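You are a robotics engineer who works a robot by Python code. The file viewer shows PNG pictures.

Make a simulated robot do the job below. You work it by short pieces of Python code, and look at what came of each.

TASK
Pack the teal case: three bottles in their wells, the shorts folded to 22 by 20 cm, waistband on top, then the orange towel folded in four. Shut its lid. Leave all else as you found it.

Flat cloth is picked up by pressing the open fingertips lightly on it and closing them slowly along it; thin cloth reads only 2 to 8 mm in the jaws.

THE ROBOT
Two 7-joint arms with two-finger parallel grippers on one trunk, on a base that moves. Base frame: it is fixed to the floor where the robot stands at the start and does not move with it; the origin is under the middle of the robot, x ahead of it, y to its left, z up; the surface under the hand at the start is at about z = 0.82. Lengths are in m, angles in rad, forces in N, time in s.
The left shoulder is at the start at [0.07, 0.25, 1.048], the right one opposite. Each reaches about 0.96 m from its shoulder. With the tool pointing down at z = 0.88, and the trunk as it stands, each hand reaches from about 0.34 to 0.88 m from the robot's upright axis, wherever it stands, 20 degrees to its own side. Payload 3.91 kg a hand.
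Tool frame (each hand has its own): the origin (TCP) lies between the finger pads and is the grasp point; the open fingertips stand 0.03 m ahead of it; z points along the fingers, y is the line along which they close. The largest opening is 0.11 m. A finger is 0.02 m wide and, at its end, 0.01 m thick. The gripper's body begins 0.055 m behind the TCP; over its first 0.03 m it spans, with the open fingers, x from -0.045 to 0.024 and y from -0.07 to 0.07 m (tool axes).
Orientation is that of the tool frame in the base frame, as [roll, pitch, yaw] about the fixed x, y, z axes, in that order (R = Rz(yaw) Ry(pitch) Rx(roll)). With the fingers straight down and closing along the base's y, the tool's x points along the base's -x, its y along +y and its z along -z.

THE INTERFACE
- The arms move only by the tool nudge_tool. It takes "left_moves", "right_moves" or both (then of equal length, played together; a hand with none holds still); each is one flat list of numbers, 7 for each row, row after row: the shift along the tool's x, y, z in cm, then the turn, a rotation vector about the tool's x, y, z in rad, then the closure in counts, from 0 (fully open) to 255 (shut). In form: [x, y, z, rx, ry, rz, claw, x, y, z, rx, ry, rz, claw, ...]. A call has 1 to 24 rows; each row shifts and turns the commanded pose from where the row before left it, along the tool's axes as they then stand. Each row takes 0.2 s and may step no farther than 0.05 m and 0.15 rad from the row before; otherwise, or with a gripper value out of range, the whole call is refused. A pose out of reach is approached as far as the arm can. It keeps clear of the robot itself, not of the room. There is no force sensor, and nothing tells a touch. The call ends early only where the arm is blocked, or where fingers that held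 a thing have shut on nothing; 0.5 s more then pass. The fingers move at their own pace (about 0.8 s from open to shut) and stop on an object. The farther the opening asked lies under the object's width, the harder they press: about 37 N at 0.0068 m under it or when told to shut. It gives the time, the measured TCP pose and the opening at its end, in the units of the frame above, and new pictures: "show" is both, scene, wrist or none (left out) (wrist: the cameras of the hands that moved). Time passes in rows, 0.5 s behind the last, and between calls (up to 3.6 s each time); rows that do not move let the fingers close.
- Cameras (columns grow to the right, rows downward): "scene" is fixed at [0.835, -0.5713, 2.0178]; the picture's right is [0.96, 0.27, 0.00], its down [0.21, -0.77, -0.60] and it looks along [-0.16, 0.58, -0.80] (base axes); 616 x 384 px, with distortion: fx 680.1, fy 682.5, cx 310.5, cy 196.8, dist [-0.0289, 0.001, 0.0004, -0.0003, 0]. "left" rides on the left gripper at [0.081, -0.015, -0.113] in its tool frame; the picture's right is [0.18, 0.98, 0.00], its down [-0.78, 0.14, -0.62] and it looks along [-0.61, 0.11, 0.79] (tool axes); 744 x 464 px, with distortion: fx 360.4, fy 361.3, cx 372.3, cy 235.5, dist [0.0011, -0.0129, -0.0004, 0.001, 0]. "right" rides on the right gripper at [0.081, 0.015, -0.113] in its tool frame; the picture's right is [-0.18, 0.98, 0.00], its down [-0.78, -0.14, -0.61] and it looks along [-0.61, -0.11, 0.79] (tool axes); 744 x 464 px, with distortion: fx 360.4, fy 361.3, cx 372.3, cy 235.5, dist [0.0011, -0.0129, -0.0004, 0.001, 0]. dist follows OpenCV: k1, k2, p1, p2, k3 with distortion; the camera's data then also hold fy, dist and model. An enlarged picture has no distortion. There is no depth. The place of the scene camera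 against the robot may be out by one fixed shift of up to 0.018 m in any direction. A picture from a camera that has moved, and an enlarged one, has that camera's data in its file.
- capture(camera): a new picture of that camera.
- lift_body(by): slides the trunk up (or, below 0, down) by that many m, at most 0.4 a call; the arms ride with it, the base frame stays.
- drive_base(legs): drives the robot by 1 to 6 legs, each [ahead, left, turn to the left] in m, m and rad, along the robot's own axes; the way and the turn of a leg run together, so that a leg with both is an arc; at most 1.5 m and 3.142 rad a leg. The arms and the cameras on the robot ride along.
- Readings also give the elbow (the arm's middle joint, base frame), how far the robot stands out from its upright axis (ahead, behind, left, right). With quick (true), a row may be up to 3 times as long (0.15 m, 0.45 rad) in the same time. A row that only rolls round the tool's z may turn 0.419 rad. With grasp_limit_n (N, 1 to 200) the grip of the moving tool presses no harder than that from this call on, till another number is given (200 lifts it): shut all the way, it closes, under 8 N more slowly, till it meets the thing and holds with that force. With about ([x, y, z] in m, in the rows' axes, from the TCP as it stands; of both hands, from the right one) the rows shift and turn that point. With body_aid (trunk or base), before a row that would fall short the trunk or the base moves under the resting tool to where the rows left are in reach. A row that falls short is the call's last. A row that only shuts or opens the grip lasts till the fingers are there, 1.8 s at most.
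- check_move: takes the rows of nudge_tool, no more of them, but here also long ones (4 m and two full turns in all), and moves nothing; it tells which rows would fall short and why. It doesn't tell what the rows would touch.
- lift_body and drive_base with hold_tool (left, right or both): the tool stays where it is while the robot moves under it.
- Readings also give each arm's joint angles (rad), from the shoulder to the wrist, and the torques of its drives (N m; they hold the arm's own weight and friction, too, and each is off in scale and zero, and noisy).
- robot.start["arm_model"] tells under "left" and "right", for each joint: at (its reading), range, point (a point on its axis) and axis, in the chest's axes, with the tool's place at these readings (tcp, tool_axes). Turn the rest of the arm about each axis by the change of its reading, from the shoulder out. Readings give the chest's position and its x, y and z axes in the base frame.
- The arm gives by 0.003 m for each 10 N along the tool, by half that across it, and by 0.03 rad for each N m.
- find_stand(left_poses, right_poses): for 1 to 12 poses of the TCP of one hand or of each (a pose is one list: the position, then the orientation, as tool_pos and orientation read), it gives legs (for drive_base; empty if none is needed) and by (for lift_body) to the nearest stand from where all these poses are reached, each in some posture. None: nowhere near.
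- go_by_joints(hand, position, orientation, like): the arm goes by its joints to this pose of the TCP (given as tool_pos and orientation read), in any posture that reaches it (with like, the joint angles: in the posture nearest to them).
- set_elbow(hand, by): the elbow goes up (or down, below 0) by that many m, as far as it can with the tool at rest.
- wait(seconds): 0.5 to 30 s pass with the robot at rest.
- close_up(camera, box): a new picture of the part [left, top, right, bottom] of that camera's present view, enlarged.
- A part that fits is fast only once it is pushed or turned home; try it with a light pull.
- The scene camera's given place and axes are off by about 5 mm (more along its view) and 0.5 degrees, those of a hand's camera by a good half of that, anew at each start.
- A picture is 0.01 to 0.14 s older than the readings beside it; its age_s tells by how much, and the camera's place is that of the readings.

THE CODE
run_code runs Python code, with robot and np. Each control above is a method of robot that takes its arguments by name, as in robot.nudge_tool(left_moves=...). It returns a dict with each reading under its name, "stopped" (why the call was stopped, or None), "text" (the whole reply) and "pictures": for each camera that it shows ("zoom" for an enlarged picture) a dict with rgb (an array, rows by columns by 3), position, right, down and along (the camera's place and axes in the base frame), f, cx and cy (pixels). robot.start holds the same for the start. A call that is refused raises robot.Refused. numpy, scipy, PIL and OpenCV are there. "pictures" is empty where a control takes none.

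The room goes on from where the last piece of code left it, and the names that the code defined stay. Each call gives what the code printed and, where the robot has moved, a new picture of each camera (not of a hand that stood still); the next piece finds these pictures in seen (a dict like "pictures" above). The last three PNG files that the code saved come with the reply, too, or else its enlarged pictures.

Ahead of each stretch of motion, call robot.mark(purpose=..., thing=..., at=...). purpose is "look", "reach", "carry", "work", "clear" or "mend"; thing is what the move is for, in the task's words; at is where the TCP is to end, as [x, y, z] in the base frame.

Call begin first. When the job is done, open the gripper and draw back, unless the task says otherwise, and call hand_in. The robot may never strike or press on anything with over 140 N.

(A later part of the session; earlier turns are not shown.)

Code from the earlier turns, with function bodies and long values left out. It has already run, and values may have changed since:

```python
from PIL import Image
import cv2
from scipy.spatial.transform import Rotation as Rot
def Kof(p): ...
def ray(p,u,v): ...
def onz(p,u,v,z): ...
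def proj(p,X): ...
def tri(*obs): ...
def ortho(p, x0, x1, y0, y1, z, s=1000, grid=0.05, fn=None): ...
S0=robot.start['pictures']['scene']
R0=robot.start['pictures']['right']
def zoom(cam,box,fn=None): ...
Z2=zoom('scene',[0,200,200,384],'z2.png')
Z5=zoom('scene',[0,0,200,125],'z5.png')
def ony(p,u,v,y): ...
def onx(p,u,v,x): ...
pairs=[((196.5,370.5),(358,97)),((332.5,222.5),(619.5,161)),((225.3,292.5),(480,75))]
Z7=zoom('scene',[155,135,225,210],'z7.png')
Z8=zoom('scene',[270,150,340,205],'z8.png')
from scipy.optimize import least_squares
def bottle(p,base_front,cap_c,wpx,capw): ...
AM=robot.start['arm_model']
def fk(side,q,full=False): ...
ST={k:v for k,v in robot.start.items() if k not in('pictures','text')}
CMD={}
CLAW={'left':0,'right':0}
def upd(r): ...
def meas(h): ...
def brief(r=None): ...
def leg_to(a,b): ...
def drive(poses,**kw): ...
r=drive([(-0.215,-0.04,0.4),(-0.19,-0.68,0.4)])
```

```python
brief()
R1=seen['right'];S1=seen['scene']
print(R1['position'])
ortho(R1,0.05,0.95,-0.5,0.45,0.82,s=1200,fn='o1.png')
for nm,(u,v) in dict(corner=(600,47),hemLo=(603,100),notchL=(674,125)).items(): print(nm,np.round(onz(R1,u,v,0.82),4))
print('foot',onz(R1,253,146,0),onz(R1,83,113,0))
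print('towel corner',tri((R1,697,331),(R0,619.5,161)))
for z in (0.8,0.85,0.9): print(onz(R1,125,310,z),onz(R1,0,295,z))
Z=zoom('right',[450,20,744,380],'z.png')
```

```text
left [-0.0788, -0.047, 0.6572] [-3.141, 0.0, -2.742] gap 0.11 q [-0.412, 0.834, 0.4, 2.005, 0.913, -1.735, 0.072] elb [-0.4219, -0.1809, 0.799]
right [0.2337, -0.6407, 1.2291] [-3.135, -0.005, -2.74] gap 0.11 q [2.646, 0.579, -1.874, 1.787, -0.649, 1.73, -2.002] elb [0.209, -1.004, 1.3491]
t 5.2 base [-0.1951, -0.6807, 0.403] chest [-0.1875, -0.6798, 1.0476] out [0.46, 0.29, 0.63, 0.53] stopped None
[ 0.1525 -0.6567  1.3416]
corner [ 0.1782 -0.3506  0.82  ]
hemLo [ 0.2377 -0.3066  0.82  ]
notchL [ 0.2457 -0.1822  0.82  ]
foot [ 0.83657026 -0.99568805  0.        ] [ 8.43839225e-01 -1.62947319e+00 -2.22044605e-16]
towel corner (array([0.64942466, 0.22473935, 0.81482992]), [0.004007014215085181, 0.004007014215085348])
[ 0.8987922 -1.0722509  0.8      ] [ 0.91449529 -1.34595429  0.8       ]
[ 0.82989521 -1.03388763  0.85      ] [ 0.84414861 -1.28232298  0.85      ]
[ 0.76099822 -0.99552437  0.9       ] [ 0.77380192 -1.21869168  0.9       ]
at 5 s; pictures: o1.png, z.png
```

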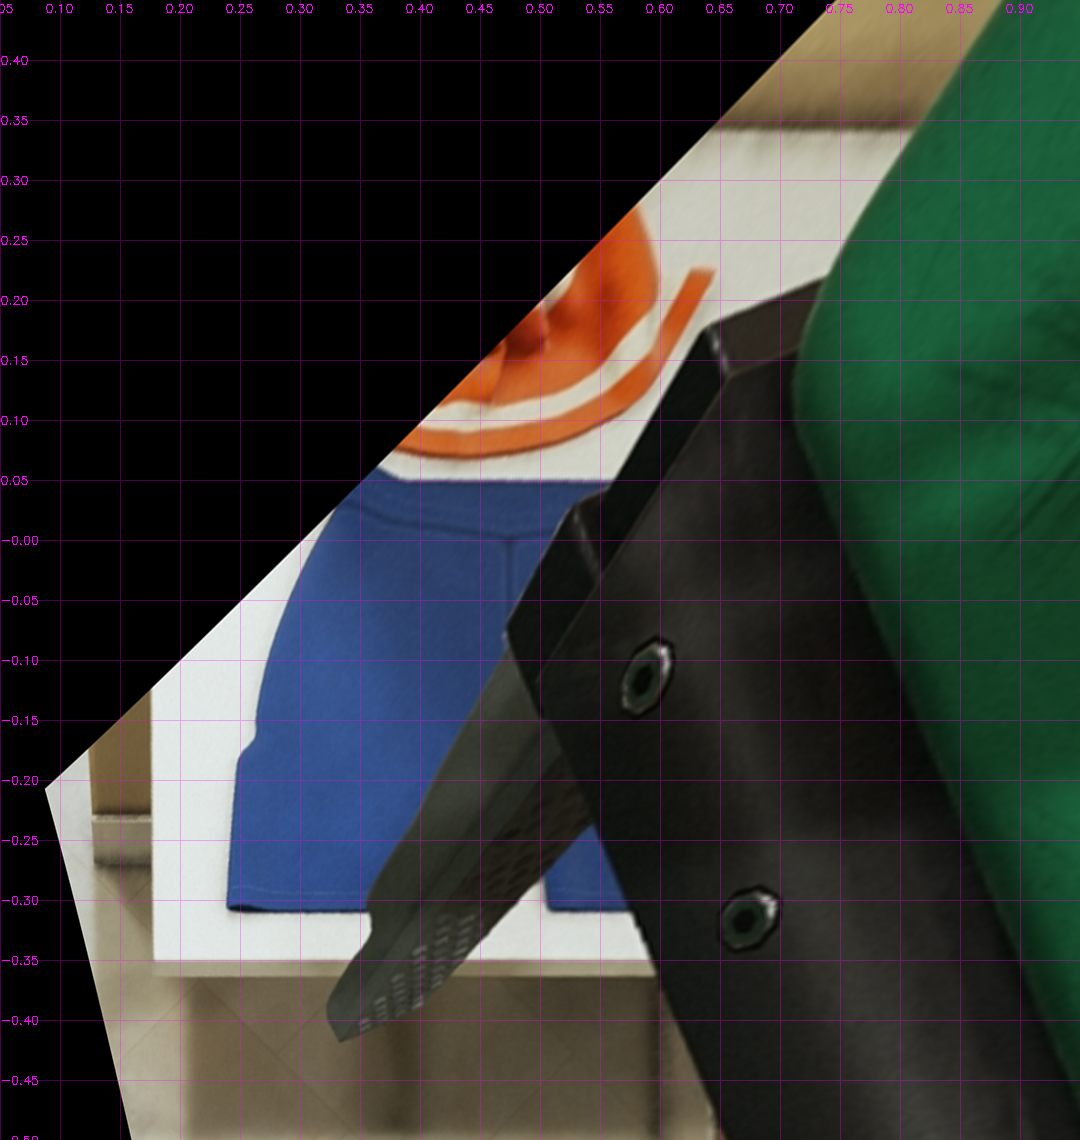

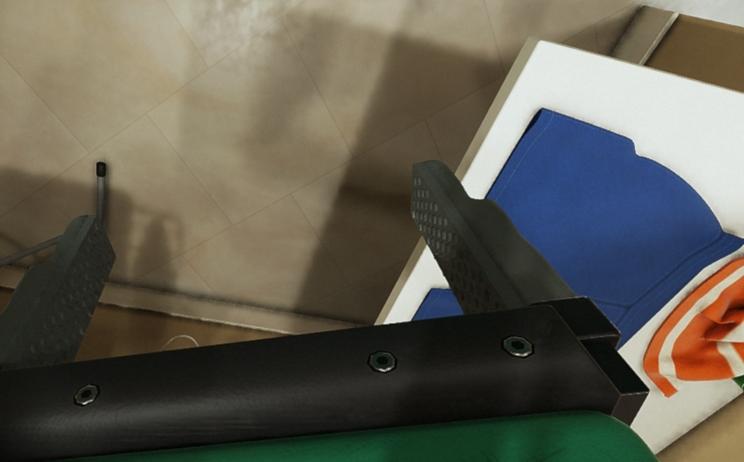

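```python
def Rz(a): return Rot.from_euler('z',a).as_matrix()
def Ry(a): return Rot.from_euler('y',a).as_matrix()
def Rx(a): return Rot.from_euler('x',a).as_matrix()
RD=np.diag([-1.,1,-1])
def tool(head,tilt=0.,spin=0.,side=0.):
    # head (deg): where the hand faces (camera on the opposite side); tilt (deg): fingertips swung towards head; side: fingertips swung to the left of head; spin about tool z
    return Rz(np.radians(head))@Ry(-np.radians(tilt))@Rx(np.radians(side))@RD@Rz(np.radians(spin))
def to_chest(P,R,base,cz):
    B=Rz(base[2]); return B.T@(np.array(P)-np.array([base[0],base[1],cz])),B.T@R
def ik(side,P,R,q0,w=0.02):
    rg=np.array(AM[side]['range']);mid=rg.mean(1);half=(rg[:,1]-rg[:,0])/2
    def f(q):
        p,A=fk(side,q)
        return np.r_[(p-P)*10,Rot.from_matrix(A@R.T).as_rotvec()*2,w*((q-mid)/half)**3,0.003*(q-q0)]
    s=least_squares(f,np.clip(q0,rg[:,0]+1e-3,rg[:,1]-1e-3),bounds=(rg[:,0],rg[:,1]),max_nfev=60)
    p,A,pts=fk(side,s.x,True)
    return s.x,np.linalg.norm(p-P),np.min(np.minimum(s.x-rg[:,0],rg[:,1]-s.x)),pts[3]
def track(side,poses,q0,base,cz):
    q=np.array(q0,float)
    for P,R in poses:
        p,r=to_chest(P,R,base,cz);q,e,m,el=ik(side,p,r,q)
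        print('  ',np.round(P,2),'q',np.round(q,2),'err %.3f margin %.2f'%(e,m),'elbow',np.round(Rz(base[2])@el+[base[0],base[1],cz],2))
qR=ST['right_joint angles']
for base,cz in (((0.38,-0.57,np.pi/2),1.10),((0.40,-0.58,1.8),1.10)):
    print(base,cz)
    track('right',[((0.55,-0.1,1.15),tool(90,0)),((0.297,0.211,0.90),tool(105,25)),((0.7,0.0,1.05),tool(80,25)),((1.11,0.01,0.91),tool(45,25)),((1.11,-0.16,0.91),tool(45,25)),((1.11,-0.16,0.91),tool(45,0)),((0.7,0.0,1.05),tool(80,25)),((0.316,0.291,0.885),tool(105,30)),((0.555,0.294,0.89),tool(90,25))],qR,base,cz)
base=(0.42,-0.66,np.pi/2);cz=1.15
print('left')
for q0 in ([0.5,1.0,0.6,1.8,1.2,-1.6,0.3],[2.644,0.579,1.876,1.785,0.651,1.728,2.004]):
    track('left',[((0.15,-0.2,1.1),tool(90)),((0.34,0.03,0.85),tool(90)),((0.47,0.03,1.0),tool(90)),((0.6,0.03,0.86),tool(90)),((0.3,-0.25,0.85),tool(90)),((0.3,-0.25,0.85),tool(0)),((0.36,0.09,0.85),tool(0)),((0.3,0.0,1.35),tool(90,60))],q0,base,cz);print()
```

```text
(0.38, -0.57, 1.5707963267948966) 1.1
   [ 0.55 -0.1   1.15] q [ 2.24  0.73 -1.74  1.92 -1.01  1.67 -1.96] err 0.000 margin 0.33 elbow [ 0.88 -0.26  1.29]
   [0.3  0.21 0.9 ] q [ 1.59 -0.02 -1.71  0.92 -1.76  1.14 -2.39] err 0.000 margin 0.38 elbow [ 0.6  -0.1   1.11]
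   [0.7  0.   1.05] q [ 1.93  1.08 -1.67  2.02 -1.71  1.5  -2.02] err 0.000 margin 0.49 elbow [ 0.97 -0.31  1.17]
   [1.11 0.01 0.91] q [ 1.43  1.41 -1.45  1.38 -1.9   1.24 -2.33] err 0.000 margin 0.67 elbow [ 1.02 -0.42  1.09]
   [ 1.11 -0.16  0.91] q [ 0.63  1.92 -0.97  1.8  -1.71  0.92 -2.24] err 0.000 margin 0.64 elbow [ 1.01 -0.56  1.2 ]
   [ 1.11 -0.16  0.91] q [ 0.28  1.82 -0.57  1.51 -1.31  1.32 -2.55] err 0.000 margin 0.45 elbow [ 1.02 -0.51  1.19]
   [0.7  0.   1.05] q [-0.6   2.25  0.69  2.03 -1.49  1.1  -2.01] err 0.000 margin 0.32 elbow [ 0.93 -0.34  1.31]
   [0.32 0.29 0.88] q [-1.15  2.57  0.95  1.68 -1.76  0.39 -2.16] err 0.232 margin 0.00 elbow [ 0.83 -0.18  1.23]
   [0.56 0.29 0.89] q [-1.15  2.57  0.83  1.45 -1.52  0.55 -2.27] err 0.108 margin 0.00 elbow [ 0.84 -0.18  1.23]
(0.4, -0.58, 1.8) 1.1
   [ 0.55 -0.1   1.15] q [ 2.29  0.97 -1.74  2.05 -1.01  1.77 -1.81] err 0.000 margin 0.24 elbow [ 0.9  -0.2   1.26]
   [0.3  0.21 0.9 ] q [ 1.62  0.29 -1.74  1.16 -1.81  1.16 -2.23] err 0.000 margin 0.69 elbow [ 0.63 -0.06  1.12]
   [0.7  0.   1.05] q [ 1.87  1.37 -1.53  2.16 -1.74  1.65 -1.99] err 0.000 margin 0.36 elbow [ 0.99 -0.28  1.13]
   [1.11 0.01 0.91] q [ 0.71  1.8  -0.97  1.5  -1.71  1.03 -2.26] err 0.000 margin 0.74 elbow [ 1.02 -0.41  1.17]
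   [ 1.11 -0.16  0.91] q [ 0.84  2.21 -1.36  1.88 -1.64  0.76 -2.26] err 0.000 margin 0.35 elbow [ 0.99 -0.54  1.25]
   [ 1.11 -0.16  0.91] q [ 0.93  2.05 -1.3   1.6  -1.29  1.27 -2.58] err 0.000 margin 0.42 elbow [ 1.01 -0.5   1.2 ]
   [0.7  0.   1.05] q [ 1.82  1.37 -1.49  2.16 -1.75  1.65 -1.99] err 0.000 margin 0.35 elbow [ 0.99 -0.28  1.13]
   [0.32 0.29 0.88] q [ 1.55  0.22 -1.7   0.86 -1.83  1.04 -2.44] err 0.000 margin 0.57 elbow [ 0.61 -0.06  1.09]
   [0.56 0.29 0.89] q [ 1.57  0.65 -1.68  1.12 -1.82  1.14 -2.37] err 0.000 margin 0.63 elbow [ 0.77 -0.08  1.1 ]
left
   [ 0.15 -0.2   1.1 ] q [ 1.98  1.04 -1.65  2.11  1.89 -1.7   1.08] err 0.000 margin 0.31 elbow [-0.16 -0.39  1.24]
   [0.34 0.03 0.85] q [ 1.44  0.32 -1.65  1.23  1.49 -1.42  0.91] err 0.000 margin 0.59 elbow [ 0.06 -0.21  1.1 ]
   [0.47 0.03 1.  ] q [ 1.68  0.04 -1.66  1.03  1.71 -1.56  0.98] err 0.000 margin 0.44 elbow [ 0.17 -0.19  1.19]
   [0.6  0.03 0.86] q [ 1.4  -0.4  -1.51  0.42  1.39 -1.47  0.82] err 0.000 margin 0.00 elbow [ 0.34 -0.23  1.09]
   [ 0.3  -0.25  0.85] q [ 1.43  0.68 -1.76  2.21  1.31 -1.42  1.57] err 0.000 margin 0.30 elbow [-0.06 -0.27  1.1 ]
   [ 0.3  -0.25  0.85] q [ 1.45  0.68 -1.78  2.21  1.32 -1.4  -0.  ] err 0.000 margin 0.30 elbow [-0.06 -0.27  1.11]
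   [0.36 0.09 0.85] q [ 1.41  0.15 -1.57  0.87  1.46 -1.45 -0.84] err 0.000 margin 0.55 elbow [ 0.13 -0.2   1.09]
   [0.3  0.   1.35] q [ 2.11  0.57 -1.49  1.72  1.12 -1.45  1.16] err 0.000 margin 0.56 elbow [-0.03 -0.29  1.33]

   [ 0.15 -0.2   1.1 ] q [ 2.69 -0.4   2.57  2.06  0.78  1.13  2.25] err 0.034 margin 0.00 elbow [ 0.32 -0.41  1.48]
   [0.34 0.03 0.85] q [ 1.71 -0.4   2.57  0.78  0.81  1.3   3.  ] err 0.049 margin 0.00 elbow [ 0.32 -0.22  1.19]
   [0.47 0.03 1.  ] q [ 1.76 -0.4   2.57  0.35  0.86  1.68  3.  ] err 0.072 margin 0.00 elbow [ 0.32 -0.22  1.2 ]
   [0.6  0.03 0.86] q [ 1.39 -0.4   2.57  0.03  0.96  1.39  3.  ] err 0.079 margin 0.00 elbow [ 0.32 -0.23  1.07]
   [ 0.3  -0.25  0.85] q [ 2.02 -0.4   2.57  2.18  1.6   1.21  1.57] err 0.124 margin 0.00 elbow [ 0.32 -0.25  1.3 ]
   [ 0.3  -0.25  0.85] q [ 2.02 -0.4   2.57  2.18  1.6   1.21  0.  ] err 0.124 margin 0.00 elbow [ 0.32 -0.25  1.3 ]
   [0.36 0.09 0.85] q [ 1.64 -0.4   2.57  0.55  0.68  1.28  1.64] err 0.021 margin 0.00 elbow [ 0.32 -0.22  1.16]
   [0.3  0.   1.35] q [ 2.72 -0.4   2.57  1.38  1.26  1.08  2.35] err 0.087 margin 0.00 elbow [ 0.32 -0.42  1.48]
at 5 s; pictures: none, as the robot has not moved
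```

```python
def cl(gap): return float(np.clip(255*(1-gap/0.11),0,255))
def cur(h):
    p,R=meas(h)
    if h in CMD:
        pc,Rc=CMD[h]
        if np.linalg.norm(pc-p)<0.015 and Rot.from_matrix(Rc.T@R).magnitude()<0.08: return pc.copy(),Rc.copy()
    return p,R
def W(p=None,R=None,g=None,v=0.045,r=0.05,w=0.14,hold=0):
    return dict(p=None if p is None else np.array(p,float),R=R,g=g,v=v,r=r,w=w,hold=hold)
def _mix(a,b,t):
    return (a[0]+(b[0]-a[0])*t, a[1]@Rot.from_rotvec(Rot.from_matrix(a[1].T@b[1]).as_rotvec()*t).as_matrix(), a[2]+(b[2]-a[2])*t)
def plan(ways,start=None):
    hs=list(ways);n=len(ways[hs[0]]);K={}
    for h in hs:
        k=[(*cur(h),CLAW[h])] if start is None else [start[h]]
        for w in ways[h]:
            k.append((k[-1][0] if w['p'] is None else w['p'],k[-1][1] if w['R'] is None else w['R'],k[-1][2] if w['g'] is None else cl(w['g'])))
        K[h]=k
    ws=ways[hs[0]]
    L=[max(np.linalg.norm(K[h][i+1][0]-K[h][i][0]) for h in hs) for i in range(n)]
    out={h:[] for h in hs};i0=0
    while i0<n:
        i1=i0
        while i1<n-1 and ws[i1]['r']>0 and not ws[i1]['hold']: i1+=1
        D={h:[K[h][i0]] for h in hs};V=[]
        for i in range(i0,i1+1):
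            a=0 if i==i0 else min(0.5,ws[i-1]['r']/max(L[i],1e-6)); b=0 if i==i1 else min(0.5,ws[i]['r']/max(L[i],1e-6))
            for t in np.linspace(a,1-b,21)[1:]:
                for h in hs: D[h].append(_mix(K[h][i],K[h][i+1],t))
                V.append((ws[i]['v'],ws[i]['w']))
            if i<i1:
                a2=min(0.5,ws[i]['r']/max(L[i+1],1e-6))
                for t in np.linspace(0,1,21)[1:]:
                    for h in hs:
                        A=_mix(K[h][i],K[h][i+1],1-b);B=K[h][i+1];C=_mix(K[h][i+1],K[h][i+2],a2)
                        D[h].append(_mix(_mix(A,B,t),_mix(B,C,t),t))
                    V.append((ws[i]['v']*(1-t)+ws[i+1]['v']*t,ws[i]['w']*(1-t)+ws[i+1]['w']*t))
        c=[0]
        for j,(v,w) in enumerate(V):
            c.append(c[-1]+max(1e-9,*[max(np.linalg.norm(D[h][j+1][0]-D[h][j][0])/v,Rot.from_matrix(D[h][j][1].T@D[h][j+1][1]).magnitude()/w) for h in hs]))
        c=np.array(c);T=c[-1]
        if T>1e-3 or not ws[i1]['hold']:
            m=int(np.ceil(T+(1 if T>1.5 else 0)));m=max(m,1);st=np.ones(m)
            if T>1.5: st[0]=st[-1]=0.5
            for s in np.cumsum(st)/st.sum()*T:
                j=int(np.clip(np.searchsorted(c,s)-1,0,len(c)-2));t=np.clip((s-c[j])/(c[j+1]-c[j]),0,1)
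                for h in hs: out[h].append(_mix(D[h][j],D[h][j+1],t))
        if ws[i1]['hold']:
            m=ws[i1]['hold']
            for j in range(m):
                for h in hs: out[h].append(_mix(K[h][i1],K[h][i1+1],(j+1)/m) if T<=1e-3 else K[h][i1+1])
        i0=i1+1
    return {h:[K[h][0]]+out[h] for h in hs}
def rows_of(seq):
    o=[]
    for a,b in zip(seq[:-1],seq[1:]):
        o+= [round(float(x),4) for x in a[1].T@(b[0]-a[0])*100]+[round(float(x),5) for x in Rot.from_matrix(a[1].T@b[1]).as_rotvec()]+[int(round(b[2]))]
    return o
def check(**ways):
    P=plan(ways);n=len(next(iter(P.values())))-1
    idx=np.unique(np.round(np.linspace(0,n,min(n,24)+1)).astype(int))
    r=robot.check_move(**{h+'_moves':rows_of([P[h][i] for i in idx]) for h in P});print(n,'rows;',r['text'])
def move(show=None,limit=None,**ways):
    P=plan(ways);n=len(next(iter(P.values())))-1
    k=int(np.ceil(n/24));cuts=np.round(np.linspace(0,n,k+1)).astype(int)
    for a,b in zip(cuts[:-1],cuts[1:]):
        kw={h+'_moves':rows_of(P[h][a:b+1]) for h in P}
        if show and b==n: kw['show']=show
        if limit: kw['grasp_limit_n']=limit
        r=upd(robot.nudge_tool(**kw))
        bad=r['stopped']
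        for h in P:
            CMD[h]=P[h][b][:2];CLAW[h]=P[h][b][2]
            e=meas(h)[0]-CMD[h][0]
            if np.linalg.norm(e)>0.015: bad=bad or 'off'
        if bad:
            print('STOP at row',b,'of',n,bad);print(r['text'])
            if r['stopped']: CMD.clear()
            raise RuntimeError('stopped')
    for h in P:
        p,R=meas(h);print(n,'rows',h,np.round(p,4),'err mm',np.round((p-CMD[h][0])*1000,1),'rot',np.round(Rot.from_matrix(R@CMD[h][1].T).as_rotvec(),3),'gap',ST[h+'_finger_gap'],'q',np.round(ST[h+'_joint angles'],2),'elb',np.round(ST[h+'_elbow'],2))
    return r
def rob(ah,lf,z):
    b=ST['robot x, y, heading'];return np.array([b[0],b[1],0])+Rz(b[2])@[ah,lf,z]
hd=np.degrees(ST['robot x, y, heading'][2])
wl=[W(rob(0.38,0.47,0.92),tool(hd),r=0.1),W(rob(0.42,0.30,1.02),tool(hd))]
check(left=wl)
```

```text
12 rows; every row is in reach
at 5 s; pictures: scene
```

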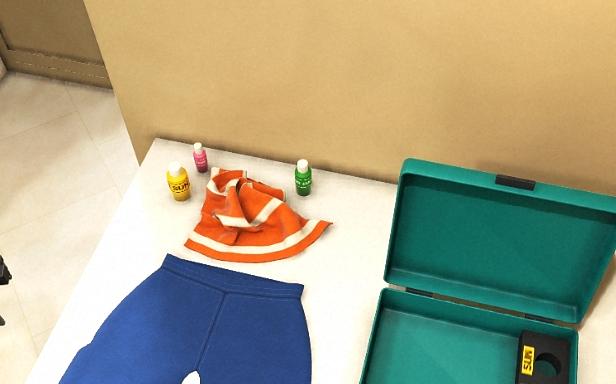

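```python
robot.mark(purpose='reach',thing='bottles',at=[0.48,-0.16,1.29])
move(left=wl)
r=upd(robot.lift_body(by=0.06));CMD.clear()
r=drive([(0.40,-0.58,1.7)])
brief()
```

```text
12 rows left [ 0.074  -0.2408  1.0206] err mm [ 0.4 -0.8  0.6] rot [-0.003  0.003 -0.001] gap 0.11 q [-0.43  2.12  0.74  2.21  2.11 -1.46  0.92] elb [-0.26 -0.08  1.24]
legs [[ 0.411 -0.501  1.297]]
left [0.0522, -0.2066, 1.0803] [-3.14, -0.004, -1.443] gap 0.11 q [-0.431, 2.117, 0.744, 2.21, 2.108, -1.463, 0.918] elb [-0.1979, -0.481, 1.3019]
right [0.4803, -0.1603, 1.2892] [-3.136, -0.005, -1.444] gap 0.11 q [2.646, 0.581, -1.874, 1.789, -0.649, 1.73, -2.0] elb [0.8241, -0.2831, 1.409]
t 14.0 base [0.405, -0.5788, 1.697] chest [0.4038, -0.5757, 1.1078] out [0.47, 0.29, 0.67, 0.53] stopped None
at 14 s; pictures: scene, right, left
```

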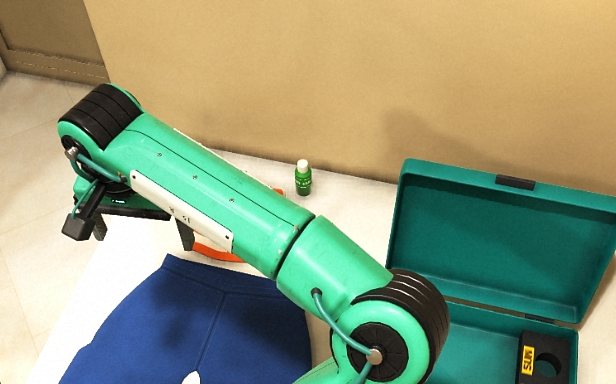

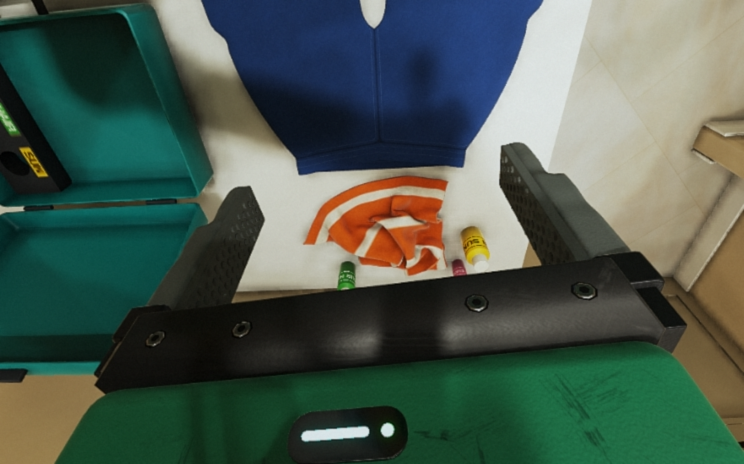

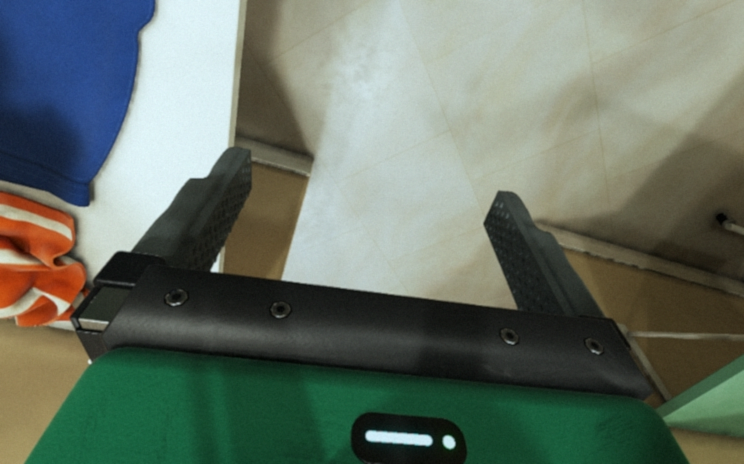

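```python
R2=seen['right'];L2=seen['left']
ortho(R2,0.15,1.25,-0.35,0.45,0.82,s=1300,fn='o1.png')
Zb=zoom('right',[290,150,510,300],'z.png')
Zc=zoom('right',[0,0,260,240],'z2.png')
```

```text
at 14 s; pictures: o1.png, z.png, z2.png
```

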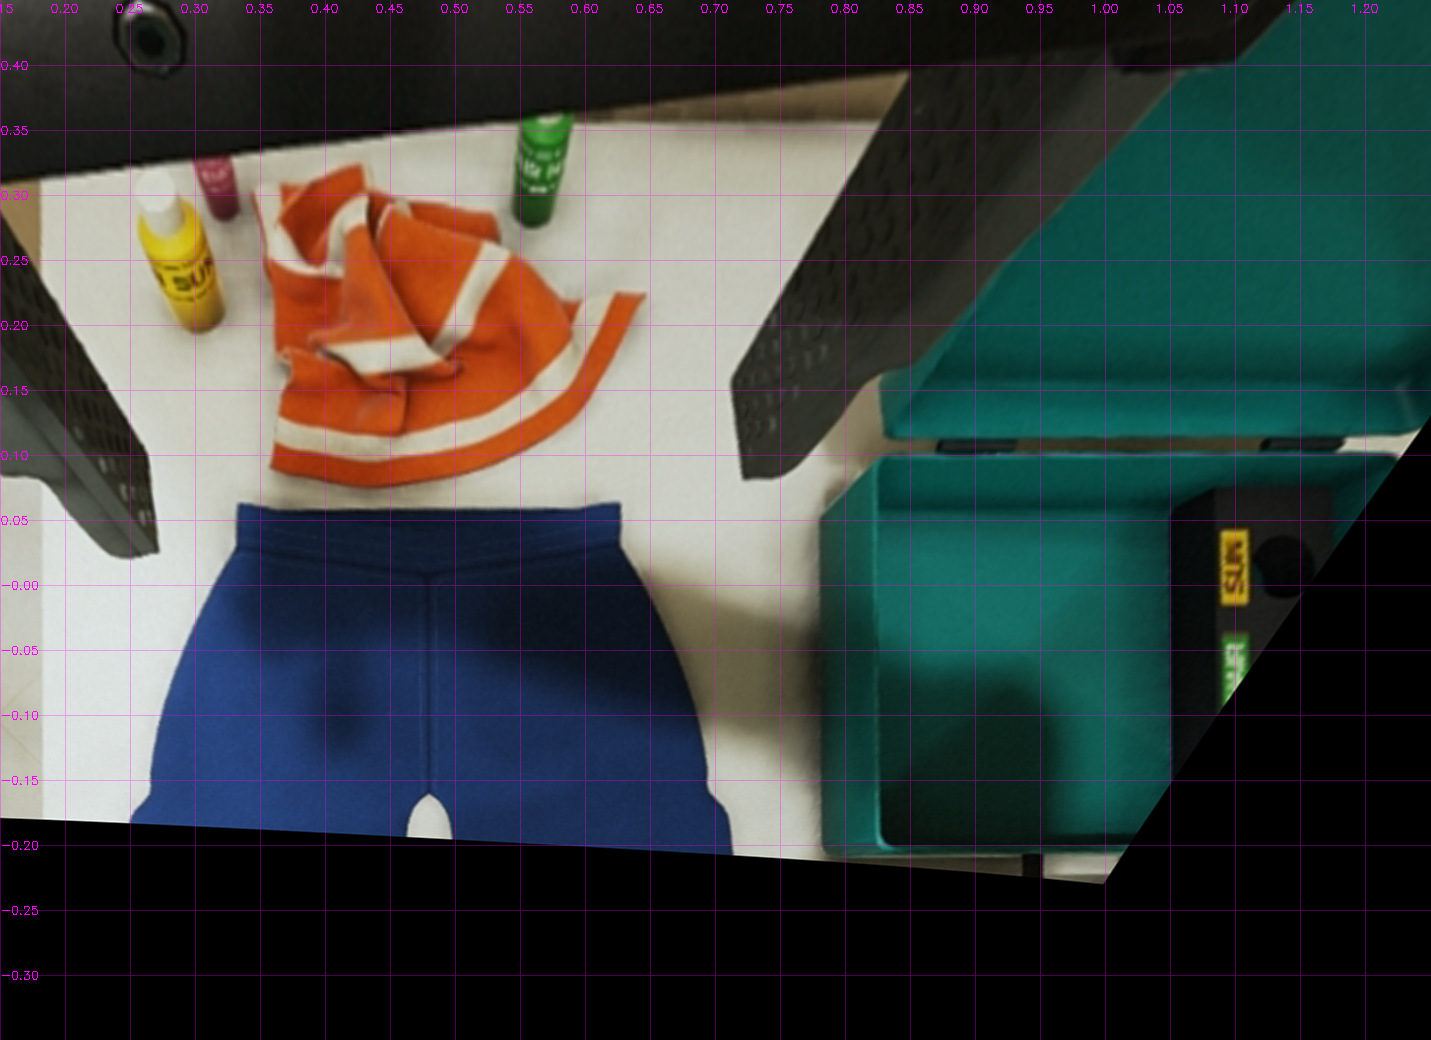

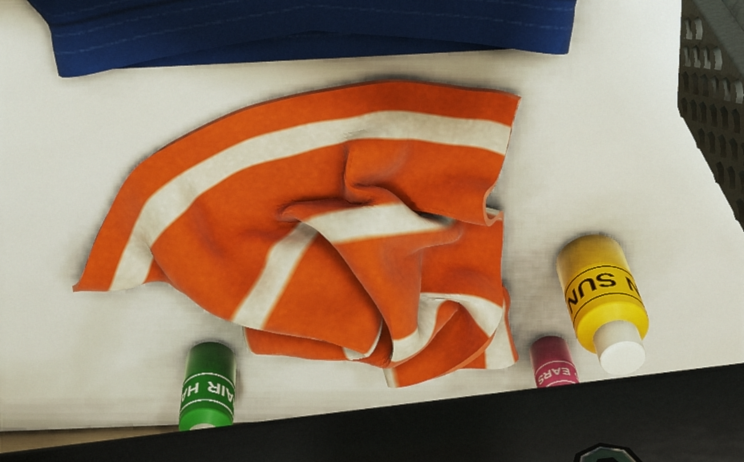

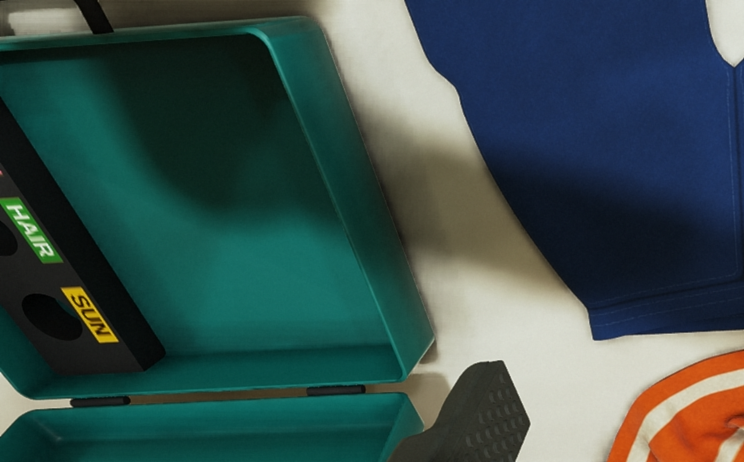

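```python
VIEWS={'R0':R0,'R1':R1,'R2':R2,'L2':L2}
Rs=tool(108,12)
cap=np.array([0.302,0.215,0.906]); G=cap-0.021*Rs[:,2]
pre=G-0.05*Rs[:,2]
wr=[W(pre+[0.01,-0.03,0.06],Rs,g=0.06,r=0.06),W(pre,Rs,g=0.055,v=0.035)]
check(right=wr)
robot.mark(purpose='reach',thing='SUN bottle',at=G.tolist())
r=move(right=wr)
```

```text
13 rows; every row is in reach
13 rows right [0.3075 0.1997 0.9768] err mm [ 0.9 -1.3  1.4] rot [ 0.002 -0.005  0.002] gap 0.056 q [ 1.86  0.03 -2.05  0.87 -1.17  1.24 -2.57] elb [ 0.59 -0.1   1.21]
at 18 s; pictures: scene, right
```

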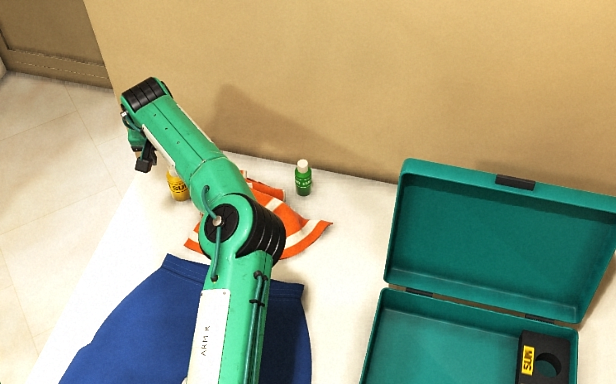

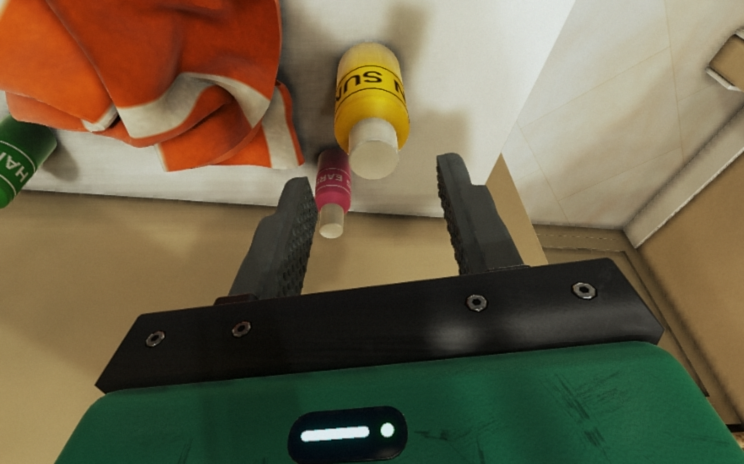

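```python
R3=seen['right'];VIEWS['R3']=R3
def circ(c,r,n=60):
    a=np.linspace(0,2*np.pi,n);return np.array(c)+np.stack([r*np.cos(a),r*np.sin(a),0*a],1)
def overlay(p,curves,fn,scale=1.5,col=(0,255,255)):
    im=cv2.resize(np.ascontiguousarray(p['rgb']),None,fx=scale,fy=scale,interpolation=cv2.INTER_CUBIC)
    for c in curves:
        uv=(proj(p,c)+0.5)*scale-0.5
        if len(uv)==1: cv2.drawMarker(im,tuple(np.round(uv[0]).astype(int)),col,cv2.MARKER_CROSS,12,1)
        else: cv2.polylines(im,[np.round(uv*16).astype(np.int32)],False,col,1,cv2.LINE_AA,4)
    Image.fromarray(im).save(fn)
def fingers(h):
    p,R=meas(h);g=ST[h+'_finger_gap']/2;o=[]
    for s in(1,-1):
        o.append(p+np.array([[.01,s*g,.03],[-.01,s*g,.03],[-.01,s*(g+.01),.03],[.01,s*(g+.01),.03],[.01,s*g,.03],[.01,s*g,0]])@R.T)
    return o
Z3a=zoom('right',[250,20,500,250])
overlay(Z3a,fingers('right')+[circ([0.302,0.215,0.916],0.0137),circ([0.302,0.215,0.82],0.0226),circ([0.321,0.292,0.899],0.0087),circ([0.321,0.292,0.82],0.0141)],'ov.png',2)
print(tri((R3,374.5,158.5),(Zb,623,357)),tri((R3,374.5,158.5),(Z7,228,159)))
```

```text
(array([0.29882819, 0.22324545, 0.9063494 ]), [0.0003282420839107345, 0.00032824208391060705]) (array([0.29098929, 0.26574174, 0.85726197]), [0.0036840719923113287, 0.0036840719923113257])
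at 18 s; pictures: ov.png
```

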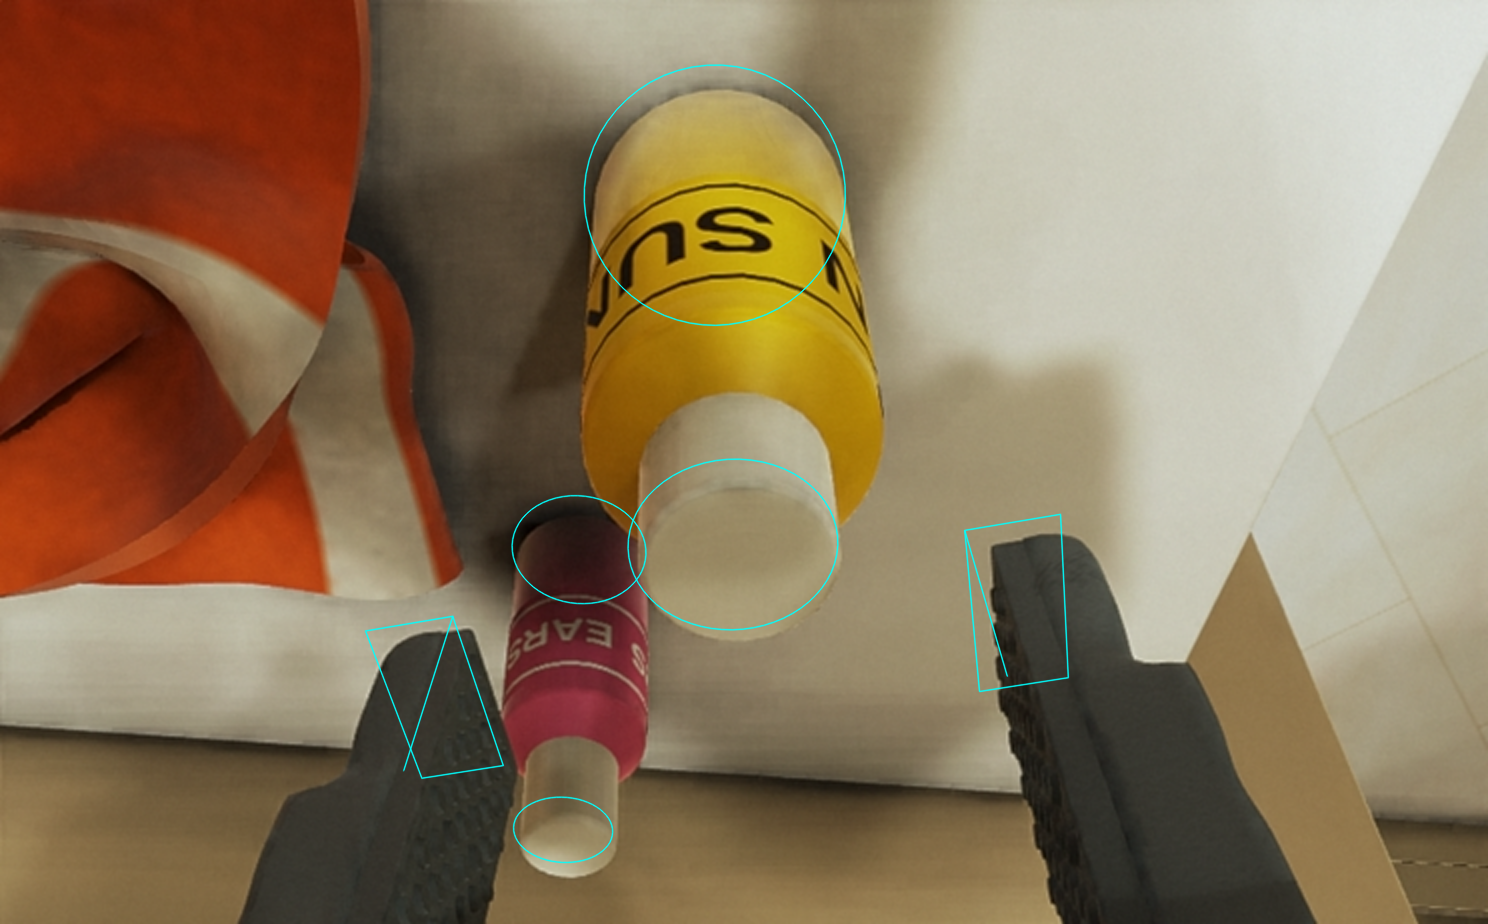

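```python
G=np.array([0.3025,0.2165,0.9045])-0.021*Rs[:,2]
r=move(limit=20,right=[W(G,Rs,g=0.05,v=0.02,r=0),W(g=0,hold=1)])
print(r['text'][:60])
assert 0.022<ST['right_finger_gap']<0.03
Gsun=meas('right')[0].copy()
Rw=tool(62,12)
well=np.array([1.107,0.0,0.909]); Pw=well-0.021*Rw[:,2]
wr=[W(G+[0,0,0.13],Rs,v=0.035,r=0.06),W([0.62,-0.06,1.07],tool(90,12),r=0.2),W([0.98,-0.09,1.06],tool(68,12),r=0.1),W(Pw+[0,0,0.085],Rw,v=0.035)]
check(right=wr)
robot.mark(purpose='carry',thing='SUN bottle',at=Pw.tolist())
r=move(right=wr)
```

```text
5 rows right [0.3047 0.2117 0.9269] err mm [ 0.9 -0.6  1.9] rot [-0.002 -0.004  0.001] gap 0.0265 q [ 1.78 -0.   -2.09  0.8  -1.16  1.18 -2.6 ] elb [ 0.57 -0.09  1.18]
time: 20.3
left_tool_pos: [0.0514, -0.2073, 1.0803]
left_ori
26 rows; every row is in reach
26 rows right [ 1.1051 -0.0043  1.0161] err mm [ 0.1 -0.4  1.6] rot [-0.003 -0.002 -0.001] gap 0.0264 q [ 2.38  1.55 -2.16  1.35 -1.69  1.6  -2.74] elb [ 1.04 -0.4   1.12]
at 27 s; pictures: scene, right
```

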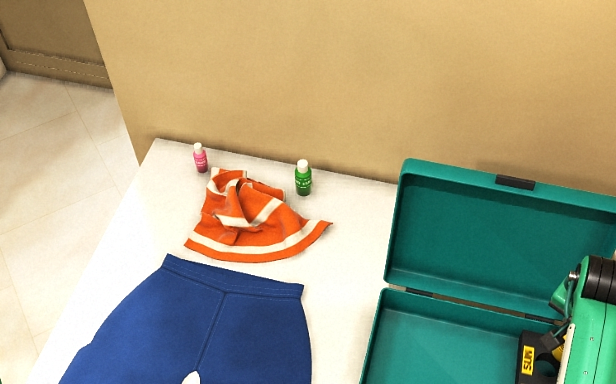

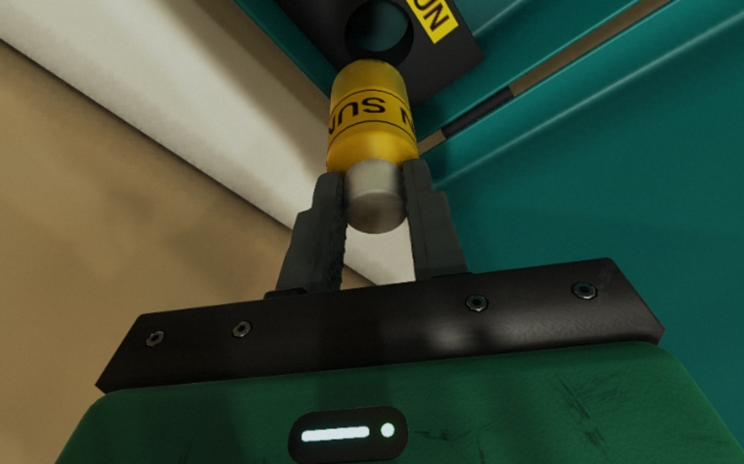

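```python
R4=seen['right'];VIEWS['R4']=R4
Z4a=zoom('right',[290,0,500,131])
def gam(p,g=0.6):
    q=dict(p);q['rgb']=(255*(p['rgb']/255.)**g).astype(np.uint8);return q
overlay(gam(Z4a),[],'ov.png',2)
Z4b=zoom('right',[250,0,500,250])
overlay(gam(Z4b),fingers('right'),'ov2.png',2)
Z4s=zoom('scene',[490,300,616,384]);overlay(gam(Z4s),[],'ov3.png',2)
```

```text
at 27 s; pictures: ov.png, ov2.png, ov3.png
```

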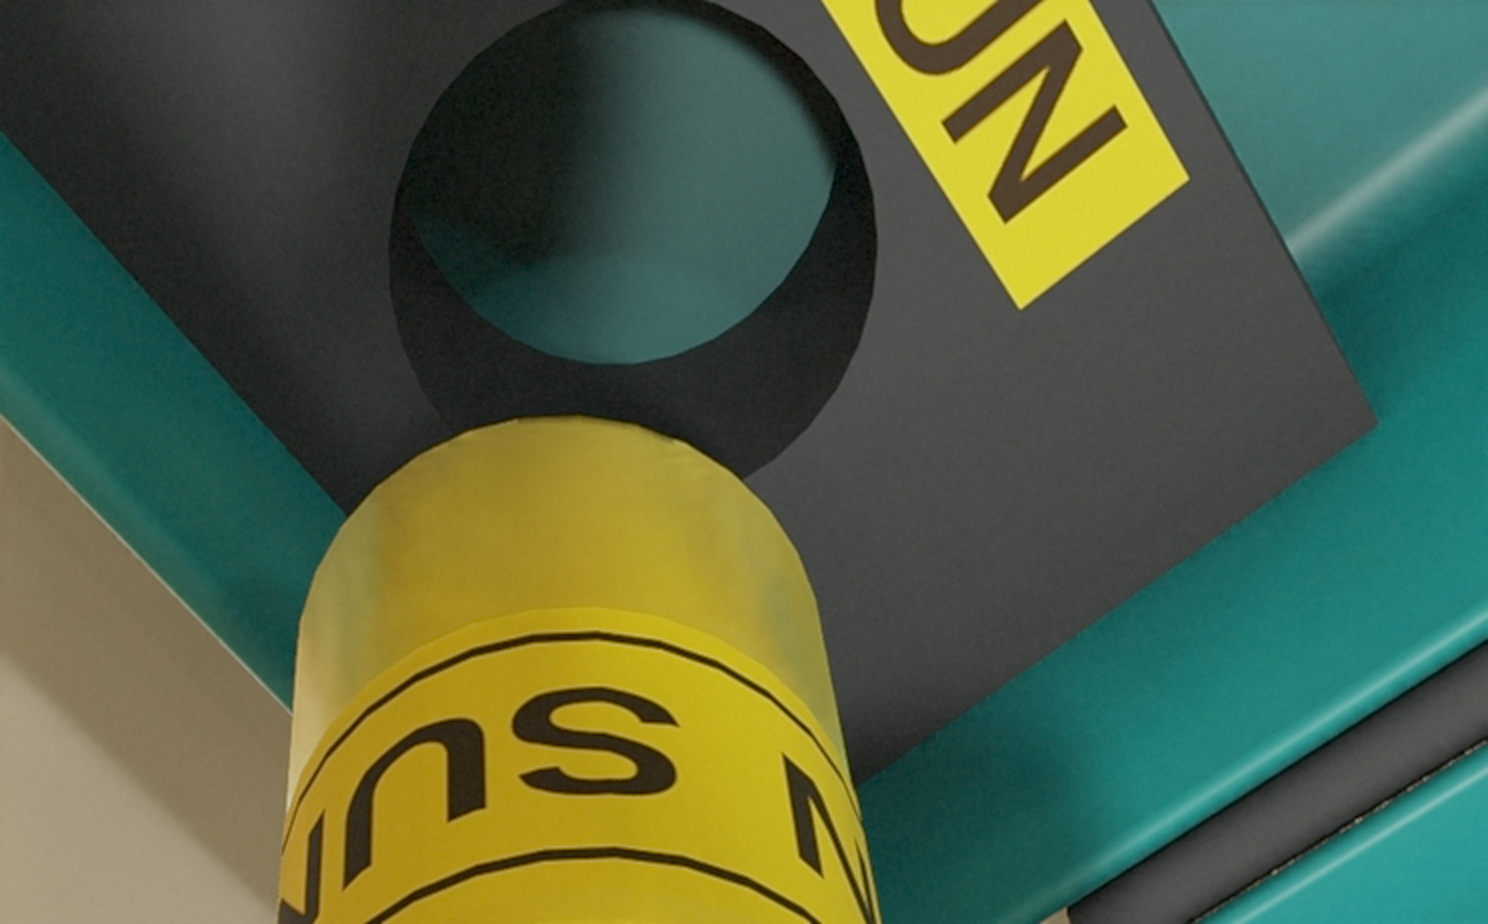

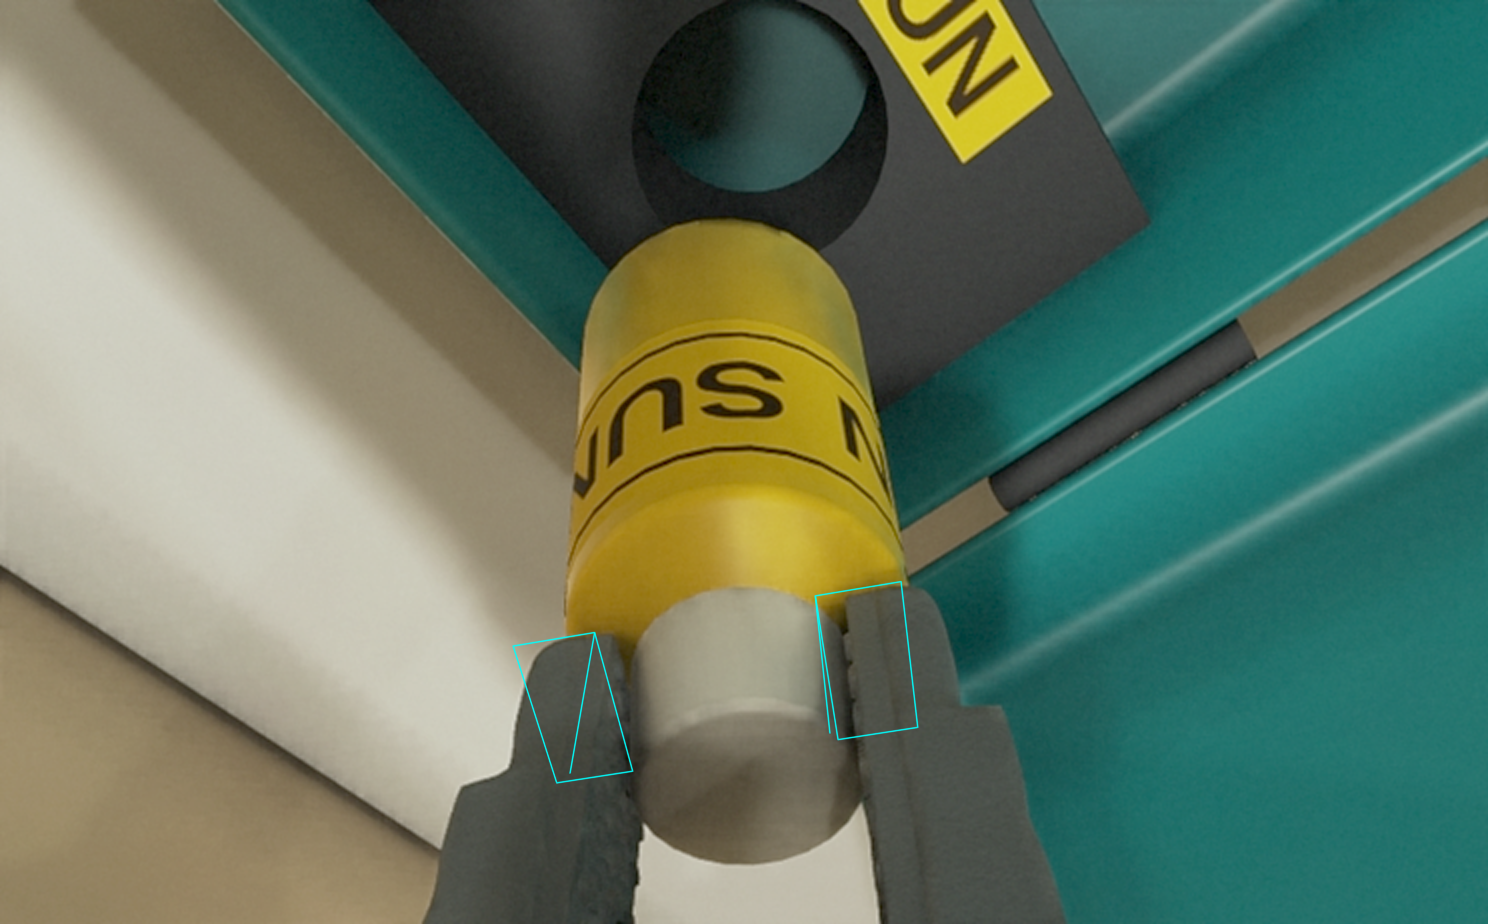

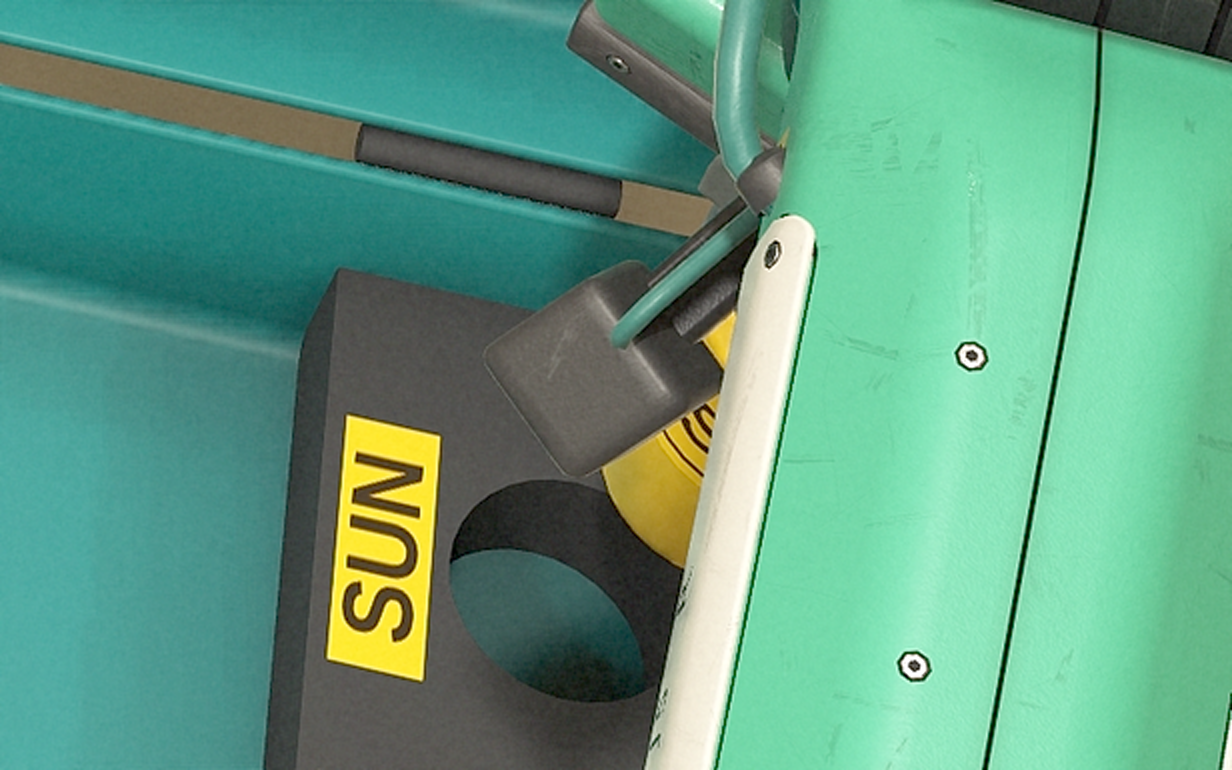

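```python
def fitc(p,pts,z,s=2,rad=None):
    X=np.array([onz(p,(u+.5)/s-.5,(v+.5)/s-.5,z)[:2] for u,v in pts])
    f=lambda a:np.linalg.norm(X-a[:2],axis=1)-(rad or a[2])
    a=least_squares(f,[*X.mean(0),0.02]);return np.round(a.x,4),round(float(np.abs(a.fun).max()),4)
top=[(389,265),(398,180),(440,100),(520,28),(590,2),(700,8),(790,62),(855,150),(877,250),(862,335),(815,425),(750,476),(440,420),(402,345)]
bot=[(430,250),(470,308),(540,350),(620,364),(700,348),(770,295),(815,230),(836,165)]
foot=[(300,620),(315,570),(347,517),(410,462),(470,428),(520,417),(580,416),(640,425),(700,450),(745,482),(798,548),(817,595)]
for z in(0.85,0.855,0.86):print('top',z,fitc(Z4a,top,z))
for z in(0.822,0.826):print('bot',z,fitc(Z4a,bot,z))
zf=0.82+meas('right')[0][2]-Gsun[2]
for z in(zf-0.003,zf,zf+0.003):print('foot',round(z,4),fitc(Z4a,foot,z))
print('label',tri((Z4a,1189/2,180/2),(Zc,117.5,340)),tri((Z4a,1021/2,309/2),(Zc,100,343)),tri((Z4a,1378/2,424/2),(Zc,141,371)))
capt=[(642,815),(680,848),(745,863),(810,845),(855,795),(745,712),(680,730),(810,725)]
print('cap',fitc(Z4b,capt,zf+0.094))
print(meas('right')[0]+0.021*meas('right')[1][:,2])
```

```text
top 0.85 (array([1.0936e+00, 6.0000e-04, 2.3300e-02]), 0.0004)
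top 0.855 (array([ 1.0926e+00, -1.0000e-03,  2.2900e-02]), 0.0004)
top 0.86 (array([ 1.0917, -0.0027,  0.0224]), 0.0004)
bot 0.822 (array([ 1.092 , -0.0014,  0.0227]), 0.0002)
bot 0.826 (array([ 1.0913, -0.0026,  0.0224]), 0.0002)
foot 0.9062 (array([1.1071, 0.0041, 0.0226]), 0.0002)
foot 0.9092 (array([1.1061, 0.0028, 0.0223]), 0.0002)
foot 0.9122 (array([1.1052, 0.0015, 0.0219]), 0.0002)
label (array([1.04732126, 0.02233917, 0.85990902]), [0.00033039120657108194, 0.00033039120657108524]) (array([1.06498454, 0.0235138 , 0.85972996]), [0.0006466124845746882, 0.0006466124845746257]) (array([1.04319535, 0.05341788, 0.86149877]), [0.0002456713467005705, 0.0002456713467006493])
cap (array([1.1069, 0.0038, 0.0124]), 0.0002)
[ 1.10720444e+00 -5.07554450e-04  9.95552769e-01]
at 27 s; pictures: none, as the robot has not moved
```

```python
pc=CMD['right'][0]
r=move(right=[W(pc+[-0.0135,-0.004,-0.044],Rw,v=0.02)])
Z5a=zoom('right',[290,20,480,140]);overlay(gam(Z5a),[],'ov.png',2)
print(0.82+meas('right')[0][2]-Gsun[2])
```

```text
4 rows right [ 1.0917 -0.0088  0.9723] err mm [ 0.2 -0.9  1.8] rot [-0.003 -0.002 -0.001] gap 0.0264 q [ 2.32  1.59 -2.17  1.42 -1.7   1.52 -2.69] elb [ 1.04 -0.41  1.11]
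0.8654000000000001
at 28 s; pictures: scene, right, ov.png
```

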